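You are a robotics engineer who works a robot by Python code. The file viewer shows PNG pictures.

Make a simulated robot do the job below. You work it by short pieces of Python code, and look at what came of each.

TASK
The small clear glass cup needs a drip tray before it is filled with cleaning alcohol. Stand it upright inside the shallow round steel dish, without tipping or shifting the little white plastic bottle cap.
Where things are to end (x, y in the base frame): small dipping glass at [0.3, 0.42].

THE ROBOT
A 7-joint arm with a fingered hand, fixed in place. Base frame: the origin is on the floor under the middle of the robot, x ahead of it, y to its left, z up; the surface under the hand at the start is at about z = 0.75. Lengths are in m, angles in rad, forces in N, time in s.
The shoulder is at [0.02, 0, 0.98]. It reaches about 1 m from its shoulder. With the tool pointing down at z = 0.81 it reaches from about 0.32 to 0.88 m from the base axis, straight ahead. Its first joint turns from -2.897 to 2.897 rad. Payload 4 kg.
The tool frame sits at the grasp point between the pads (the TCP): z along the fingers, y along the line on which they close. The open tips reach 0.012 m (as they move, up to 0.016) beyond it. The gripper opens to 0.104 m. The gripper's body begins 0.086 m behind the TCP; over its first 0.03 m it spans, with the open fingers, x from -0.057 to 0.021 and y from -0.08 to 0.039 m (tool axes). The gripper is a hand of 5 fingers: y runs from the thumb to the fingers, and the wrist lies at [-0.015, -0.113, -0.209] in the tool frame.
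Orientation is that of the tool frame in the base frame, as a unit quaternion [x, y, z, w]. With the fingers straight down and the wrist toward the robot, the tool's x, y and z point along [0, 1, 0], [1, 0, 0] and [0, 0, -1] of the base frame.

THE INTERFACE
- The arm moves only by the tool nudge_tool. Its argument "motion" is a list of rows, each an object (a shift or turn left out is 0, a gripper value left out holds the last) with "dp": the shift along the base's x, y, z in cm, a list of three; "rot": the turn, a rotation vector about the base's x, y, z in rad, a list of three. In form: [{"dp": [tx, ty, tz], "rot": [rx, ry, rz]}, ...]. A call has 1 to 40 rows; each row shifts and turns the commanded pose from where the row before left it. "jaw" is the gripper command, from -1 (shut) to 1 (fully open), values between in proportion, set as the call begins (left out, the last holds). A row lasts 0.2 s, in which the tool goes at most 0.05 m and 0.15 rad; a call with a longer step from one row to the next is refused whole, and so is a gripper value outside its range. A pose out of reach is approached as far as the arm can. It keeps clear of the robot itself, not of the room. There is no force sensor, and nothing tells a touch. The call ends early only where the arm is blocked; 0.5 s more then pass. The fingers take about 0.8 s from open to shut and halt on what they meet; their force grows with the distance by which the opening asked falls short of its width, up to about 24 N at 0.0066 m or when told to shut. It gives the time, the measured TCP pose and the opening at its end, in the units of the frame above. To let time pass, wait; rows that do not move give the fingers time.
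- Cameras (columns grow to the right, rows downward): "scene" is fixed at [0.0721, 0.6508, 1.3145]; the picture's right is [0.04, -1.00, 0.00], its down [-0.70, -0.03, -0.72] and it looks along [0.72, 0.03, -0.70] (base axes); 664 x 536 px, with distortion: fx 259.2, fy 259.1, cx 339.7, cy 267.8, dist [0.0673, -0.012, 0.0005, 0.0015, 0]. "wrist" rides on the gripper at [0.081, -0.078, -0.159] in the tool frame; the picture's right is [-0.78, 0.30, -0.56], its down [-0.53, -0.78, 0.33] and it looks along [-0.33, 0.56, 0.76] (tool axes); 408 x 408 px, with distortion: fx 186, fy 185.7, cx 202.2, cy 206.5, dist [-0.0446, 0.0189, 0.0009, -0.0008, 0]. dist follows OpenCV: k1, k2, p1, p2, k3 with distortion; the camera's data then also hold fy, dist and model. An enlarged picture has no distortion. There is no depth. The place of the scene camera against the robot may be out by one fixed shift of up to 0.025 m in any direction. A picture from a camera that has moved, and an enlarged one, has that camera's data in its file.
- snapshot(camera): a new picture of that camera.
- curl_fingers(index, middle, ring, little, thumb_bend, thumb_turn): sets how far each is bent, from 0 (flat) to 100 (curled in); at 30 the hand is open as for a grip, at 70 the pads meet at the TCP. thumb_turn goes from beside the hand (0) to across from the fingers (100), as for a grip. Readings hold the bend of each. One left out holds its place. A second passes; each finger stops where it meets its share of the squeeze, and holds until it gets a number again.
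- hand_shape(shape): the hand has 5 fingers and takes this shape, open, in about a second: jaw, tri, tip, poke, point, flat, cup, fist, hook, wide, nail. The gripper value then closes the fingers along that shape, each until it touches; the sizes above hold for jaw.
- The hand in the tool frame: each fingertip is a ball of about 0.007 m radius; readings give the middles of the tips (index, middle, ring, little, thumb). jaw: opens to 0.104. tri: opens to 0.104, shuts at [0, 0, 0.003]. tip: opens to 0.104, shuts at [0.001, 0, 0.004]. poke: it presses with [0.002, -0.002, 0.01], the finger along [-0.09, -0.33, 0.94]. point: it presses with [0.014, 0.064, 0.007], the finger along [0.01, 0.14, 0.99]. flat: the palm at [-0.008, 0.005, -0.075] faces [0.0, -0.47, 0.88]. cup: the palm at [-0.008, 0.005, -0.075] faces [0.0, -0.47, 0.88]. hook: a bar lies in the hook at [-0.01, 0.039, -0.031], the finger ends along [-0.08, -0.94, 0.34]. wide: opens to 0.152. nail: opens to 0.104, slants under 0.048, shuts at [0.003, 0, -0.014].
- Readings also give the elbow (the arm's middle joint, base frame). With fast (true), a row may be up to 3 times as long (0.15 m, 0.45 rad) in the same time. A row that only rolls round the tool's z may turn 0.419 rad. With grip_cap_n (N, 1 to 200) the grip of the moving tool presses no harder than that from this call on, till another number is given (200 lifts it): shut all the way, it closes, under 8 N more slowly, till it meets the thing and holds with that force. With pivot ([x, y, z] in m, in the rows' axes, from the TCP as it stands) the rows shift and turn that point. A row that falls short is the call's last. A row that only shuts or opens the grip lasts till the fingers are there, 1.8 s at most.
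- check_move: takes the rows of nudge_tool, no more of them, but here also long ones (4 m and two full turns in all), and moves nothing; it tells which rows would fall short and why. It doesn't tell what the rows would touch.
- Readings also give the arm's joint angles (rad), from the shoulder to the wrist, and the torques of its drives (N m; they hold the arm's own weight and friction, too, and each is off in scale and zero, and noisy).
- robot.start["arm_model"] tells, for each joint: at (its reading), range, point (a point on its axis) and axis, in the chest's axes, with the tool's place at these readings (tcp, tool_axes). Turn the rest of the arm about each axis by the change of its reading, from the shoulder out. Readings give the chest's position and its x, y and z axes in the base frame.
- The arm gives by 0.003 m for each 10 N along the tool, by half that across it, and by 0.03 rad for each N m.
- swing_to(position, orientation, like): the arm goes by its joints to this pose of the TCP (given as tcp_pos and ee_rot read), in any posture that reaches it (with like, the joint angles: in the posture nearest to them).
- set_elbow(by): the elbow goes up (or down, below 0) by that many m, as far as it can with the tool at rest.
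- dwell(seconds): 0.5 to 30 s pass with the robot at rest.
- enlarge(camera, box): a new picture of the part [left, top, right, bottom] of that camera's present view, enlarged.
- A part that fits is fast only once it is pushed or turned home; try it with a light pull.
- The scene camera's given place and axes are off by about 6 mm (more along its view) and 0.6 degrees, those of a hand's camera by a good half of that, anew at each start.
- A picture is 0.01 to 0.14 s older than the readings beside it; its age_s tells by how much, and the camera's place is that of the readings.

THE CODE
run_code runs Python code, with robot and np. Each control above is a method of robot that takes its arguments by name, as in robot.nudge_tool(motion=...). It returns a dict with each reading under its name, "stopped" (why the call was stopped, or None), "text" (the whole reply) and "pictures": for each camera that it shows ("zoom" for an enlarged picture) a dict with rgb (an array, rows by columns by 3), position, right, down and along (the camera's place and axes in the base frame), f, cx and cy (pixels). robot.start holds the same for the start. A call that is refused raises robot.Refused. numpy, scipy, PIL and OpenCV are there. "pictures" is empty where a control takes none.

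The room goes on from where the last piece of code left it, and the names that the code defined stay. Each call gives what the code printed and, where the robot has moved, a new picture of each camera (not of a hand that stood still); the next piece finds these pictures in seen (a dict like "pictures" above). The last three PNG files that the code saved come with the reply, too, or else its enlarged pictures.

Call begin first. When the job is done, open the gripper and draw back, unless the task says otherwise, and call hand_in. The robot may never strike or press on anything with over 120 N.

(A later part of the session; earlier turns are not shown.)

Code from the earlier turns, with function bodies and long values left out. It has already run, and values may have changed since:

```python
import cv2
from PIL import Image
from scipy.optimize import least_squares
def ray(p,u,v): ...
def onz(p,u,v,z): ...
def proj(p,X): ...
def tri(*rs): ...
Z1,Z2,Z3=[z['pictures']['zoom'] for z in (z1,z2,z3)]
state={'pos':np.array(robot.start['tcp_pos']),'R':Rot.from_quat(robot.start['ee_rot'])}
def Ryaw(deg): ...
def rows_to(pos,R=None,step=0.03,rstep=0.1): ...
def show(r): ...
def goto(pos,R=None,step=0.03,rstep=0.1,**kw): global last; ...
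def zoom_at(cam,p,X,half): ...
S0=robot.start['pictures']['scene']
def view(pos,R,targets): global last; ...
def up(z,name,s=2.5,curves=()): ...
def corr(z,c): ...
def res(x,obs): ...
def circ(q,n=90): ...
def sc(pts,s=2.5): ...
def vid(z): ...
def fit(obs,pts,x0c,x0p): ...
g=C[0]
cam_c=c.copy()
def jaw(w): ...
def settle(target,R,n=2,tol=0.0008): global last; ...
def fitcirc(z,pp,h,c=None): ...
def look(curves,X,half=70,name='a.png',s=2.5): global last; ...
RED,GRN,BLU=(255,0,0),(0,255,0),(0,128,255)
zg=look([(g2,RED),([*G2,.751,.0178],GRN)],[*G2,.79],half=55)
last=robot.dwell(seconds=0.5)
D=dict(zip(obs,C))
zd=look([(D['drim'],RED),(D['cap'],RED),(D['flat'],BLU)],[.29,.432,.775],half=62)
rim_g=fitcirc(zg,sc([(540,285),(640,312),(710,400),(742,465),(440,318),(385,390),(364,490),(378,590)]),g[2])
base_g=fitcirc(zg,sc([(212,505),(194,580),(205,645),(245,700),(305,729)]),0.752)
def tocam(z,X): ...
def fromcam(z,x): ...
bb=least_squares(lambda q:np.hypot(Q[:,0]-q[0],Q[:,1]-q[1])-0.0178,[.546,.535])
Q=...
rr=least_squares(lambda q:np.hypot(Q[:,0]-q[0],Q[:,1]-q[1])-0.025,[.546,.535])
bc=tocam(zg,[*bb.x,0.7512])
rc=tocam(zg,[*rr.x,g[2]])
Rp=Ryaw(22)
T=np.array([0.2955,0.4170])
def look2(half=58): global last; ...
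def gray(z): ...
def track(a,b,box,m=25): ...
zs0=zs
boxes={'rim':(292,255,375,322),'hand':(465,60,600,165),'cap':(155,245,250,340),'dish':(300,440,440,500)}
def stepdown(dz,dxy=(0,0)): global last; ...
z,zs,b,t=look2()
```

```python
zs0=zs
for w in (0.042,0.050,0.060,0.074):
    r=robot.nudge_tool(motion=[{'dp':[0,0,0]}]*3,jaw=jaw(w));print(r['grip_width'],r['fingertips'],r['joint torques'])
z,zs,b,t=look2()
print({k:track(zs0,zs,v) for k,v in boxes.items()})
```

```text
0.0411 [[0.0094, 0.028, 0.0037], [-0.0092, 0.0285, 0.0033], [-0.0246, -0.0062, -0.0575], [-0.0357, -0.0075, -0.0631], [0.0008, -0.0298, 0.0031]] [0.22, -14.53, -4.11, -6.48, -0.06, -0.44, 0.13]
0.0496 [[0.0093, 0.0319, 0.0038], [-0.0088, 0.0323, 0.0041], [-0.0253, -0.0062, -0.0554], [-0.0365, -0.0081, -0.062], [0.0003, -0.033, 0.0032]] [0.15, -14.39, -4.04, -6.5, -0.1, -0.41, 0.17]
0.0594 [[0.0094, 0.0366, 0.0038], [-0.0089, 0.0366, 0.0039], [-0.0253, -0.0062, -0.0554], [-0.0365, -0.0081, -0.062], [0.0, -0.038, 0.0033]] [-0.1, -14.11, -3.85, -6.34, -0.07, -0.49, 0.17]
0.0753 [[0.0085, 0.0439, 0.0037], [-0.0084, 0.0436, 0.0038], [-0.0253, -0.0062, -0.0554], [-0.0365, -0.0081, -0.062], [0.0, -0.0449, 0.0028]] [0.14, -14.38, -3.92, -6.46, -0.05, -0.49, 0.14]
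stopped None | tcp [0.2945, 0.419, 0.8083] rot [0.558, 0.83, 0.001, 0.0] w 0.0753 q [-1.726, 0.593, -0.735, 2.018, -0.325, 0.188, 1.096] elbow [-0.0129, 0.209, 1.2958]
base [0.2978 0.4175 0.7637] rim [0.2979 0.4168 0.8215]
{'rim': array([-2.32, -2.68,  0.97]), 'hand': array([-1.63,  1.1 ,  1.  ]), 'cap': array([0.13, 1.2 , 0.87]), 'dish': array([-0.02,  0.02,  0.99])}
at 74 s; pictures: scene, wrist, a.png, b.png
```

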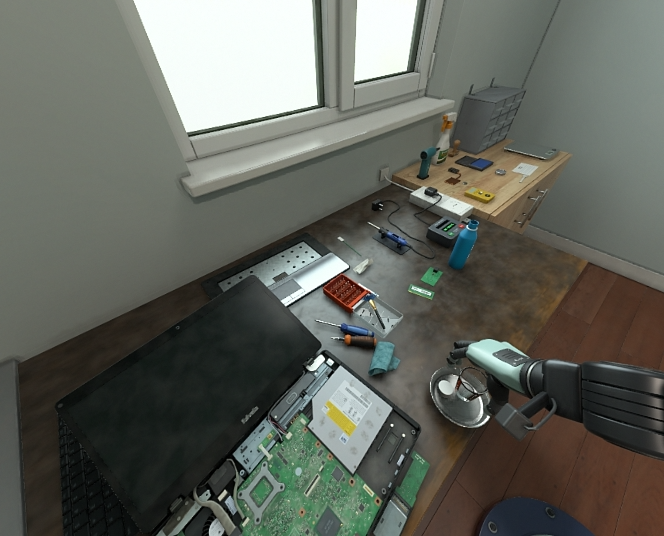

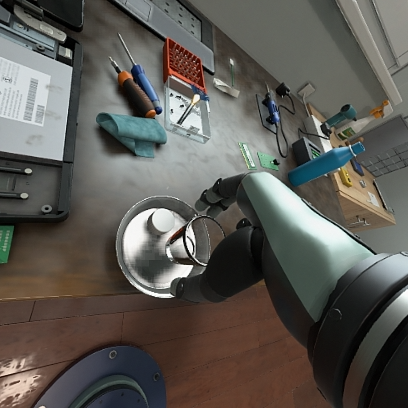

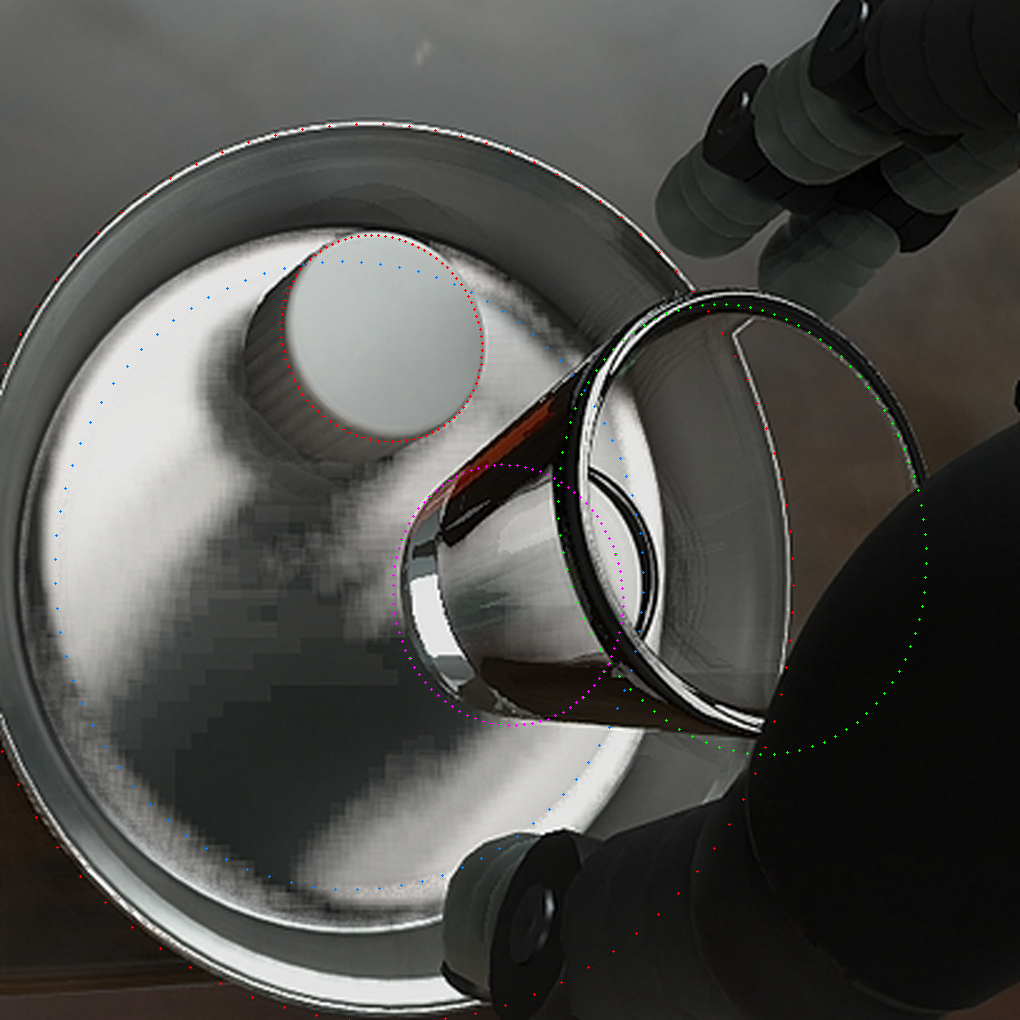

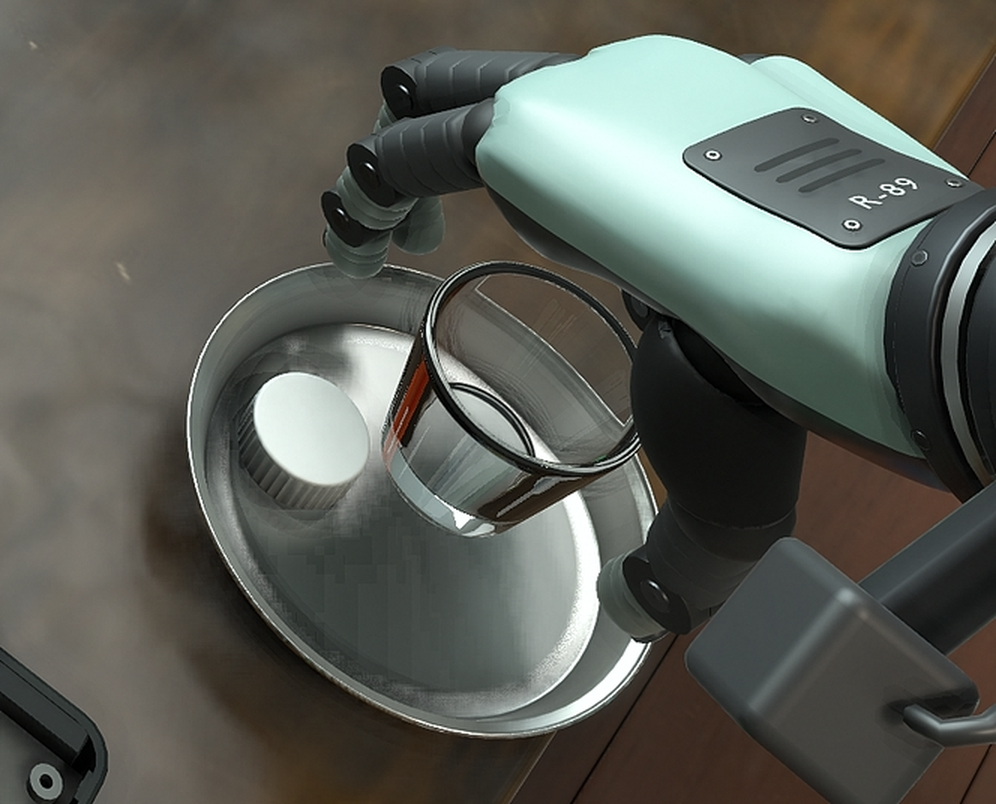

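```python
goto(state['pos']+np.array([0,0,0.04]),Rp,step=0.008)
goto(state['pos']+np.array([0,0,0.06]),Rp,step=0.02)
goto([0.37,0.38,0.93],Rp,step=0.025,jaw=1)
last=robot.dwell(seconds=3)
gf=np.array([0.2985,0.4178,0.8217,0.025])
zf=look([(D['drim'],RED),(D['cap'],RED),(D['flat'],BLU),(gf,GRN),([gf[0],gf[1],0.7637,.0178],(255,0,255))],[.29,.43,.785],half=52)
zs=robot.enlarge(camera='scene',box=[410,345,510,445])['pictures']['zoom']
print('cap',track(Z1,zs,(208,190,300,290)),'dish',track(Z1,zs,(300,390,440,445)))
Image.fromarray(np.hstack([Z1['rgb'],zs['rgb']])).save('b.png')
```

```text
stopped None | tcp [0.2947, 0.4193, 0.8475] rot [0.558, 0.83, 0.001, 0.0] w 0.0753 q [-1.752, 0.489, -0.757, 2.004, -0.346, 0.291, 1.061] elbow [-0.0114, 0.1748, 1.3197]
stopped None | tcp [0.2939, 0.4171, 0.9084] rot [0.558, 0.83, 0.001, 0.0] w 0.0753 q [-1.789, 0.351, -0.784, 1.958, -0.379, 0.45, 1.018] elbow [-0.0084, 0.1276, 1.3391]
stopped None | tcp [0.3702, 0.3806, 0.9282] rot [0.558, 0.83, 0.0, 0.0] w 0.0974 q [-1.482, 0.305, -0.67, 1.911, -0.264, 0.424, 0.714] elbow [0.0302, 0.1137, 1.3396]
stopped None | tcp [0.3703, 0.3807, 0.9282] rot [0.558, 0.83, 0.001, 0.0] w 0.0974 q [-1.485, 0.305, -0.672, 1.911, -0.265, 0.424, 0.717] elbow [0.0302, 0.1137, 1.3396]
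[[0.4207 0.4103 0.9255]
 [0.4283 0.3948 0.9234]
 [0.374  0.3548 0.9836]
 [0.3765 0.3437 0.9901]
 [0.3151 0.358  0.9278]]
cap [-0.21  1.25  0.82] dish [25, 17, 0.7210705280303955]
at 84 s; pictures: scene, wrist, a.png, b.png
```

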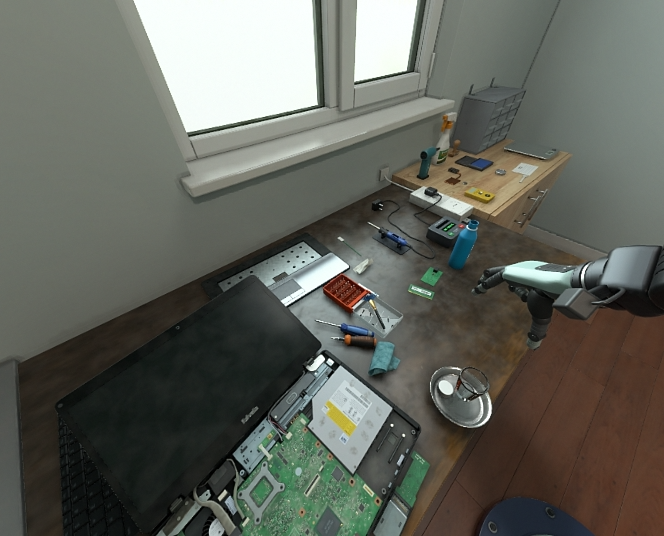

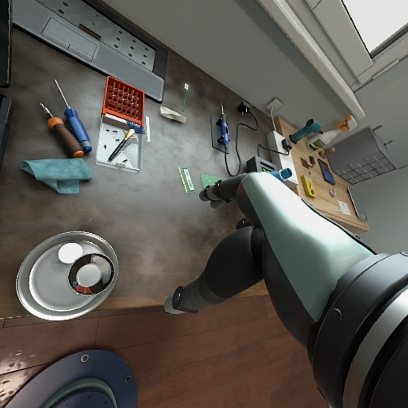

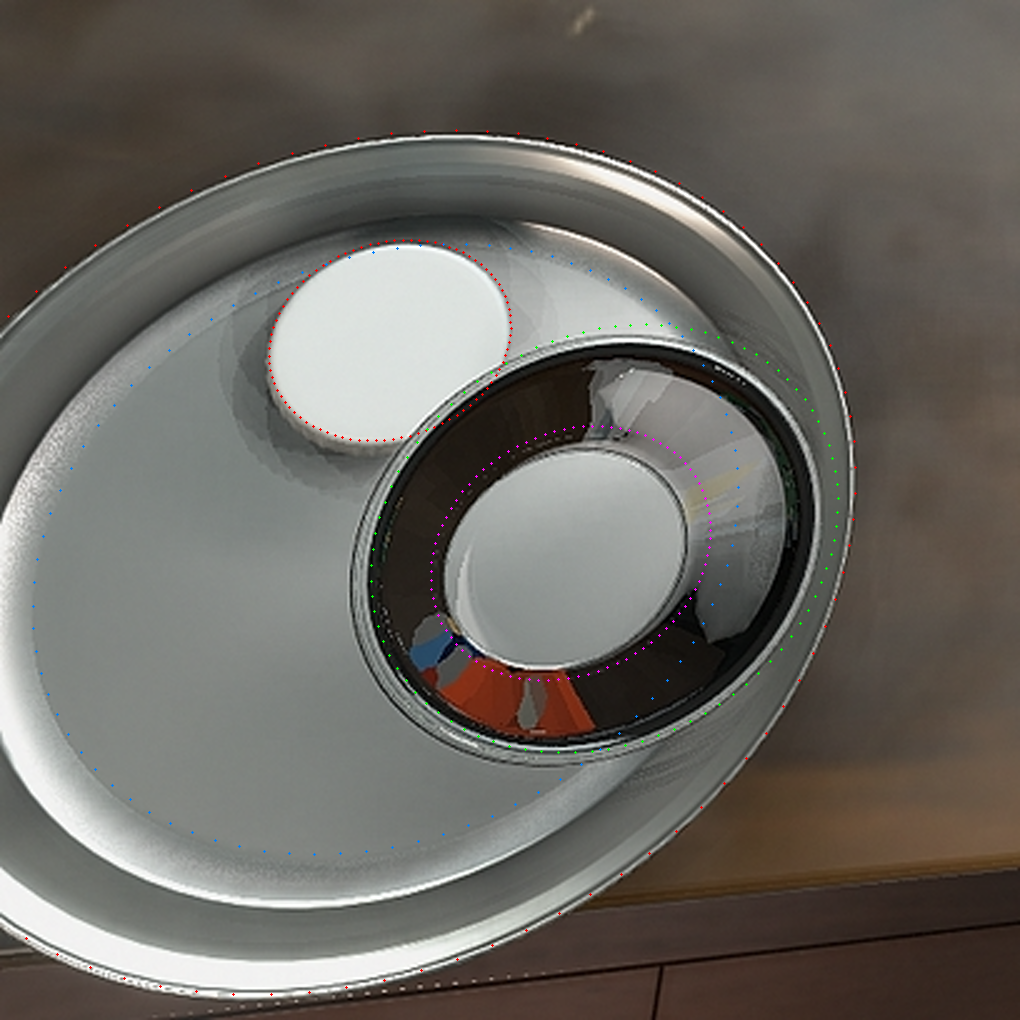

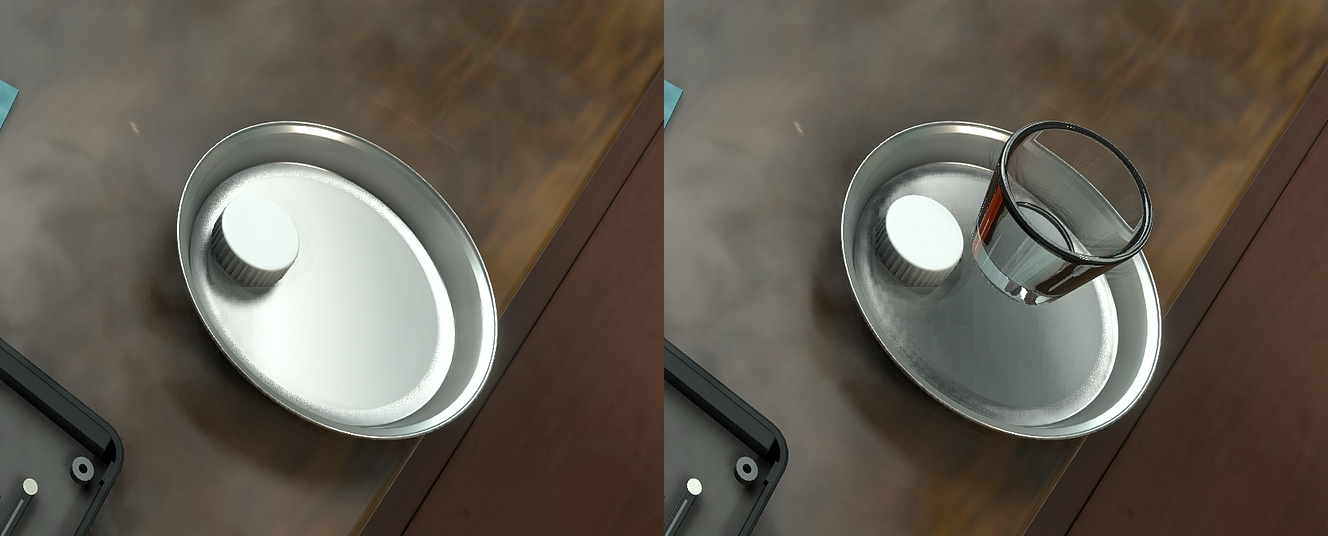

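```python
print('rim',fitcirc(zf,sc([(630,335),(760,378),(822,510),(745,690),(560,767),(400,705),(351,580),(430,420)]),0.8217))
print('inner floor',fitcirc(zf,sc([(590,448),(670,485),(688,545),(640,635),(540,668),(465,640),(444,575),(495,480)]),0.773))
def edges(im): return cv2.Canny(cv2.cvtColor(im,cv2.COLOR_RGB2GRAY),30,90)
a,b_=edges(Z1['rgb']),edges(zs['rgb']);Image.fromarray(np.dstack([a,b_,b_])).resize((996,804)).save('a.png')
S=robot.snapshot(camera='scene')['pictures']['scene']
d=np.abs(S['rgb'].astype(int)-S0['rgb']).max(2);Image.fromarray(np.clip(d*3,0,255).astype(np.uint8)).save('b.png')
```

```text
rim (array([0.2965, 0.4177, 0.025 ]), array([ 0.1, -0. , -0.3,  0.4, -0.1, -0.3,  0.2, -0. ]))
inner floor (array([0.2967, 0.4178, 0.0151]), array([-0.1, -0.1,  0. ,  0.2, -0.3,  0.2, -0.1,  0.1]))
at 86 s; pictures: a.png, b.png
```

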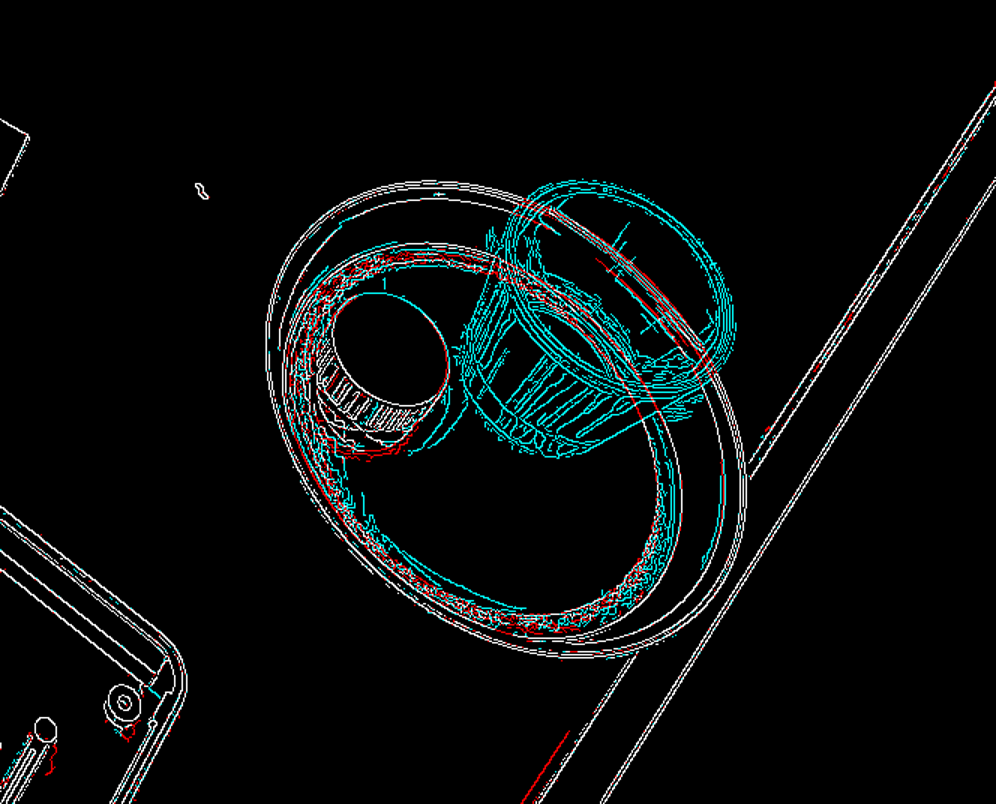

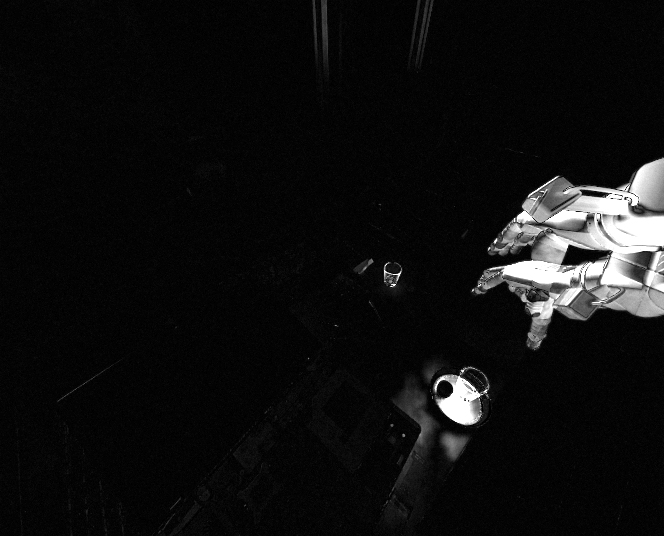

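Request:
hand_in()

```text
Handed in.
```

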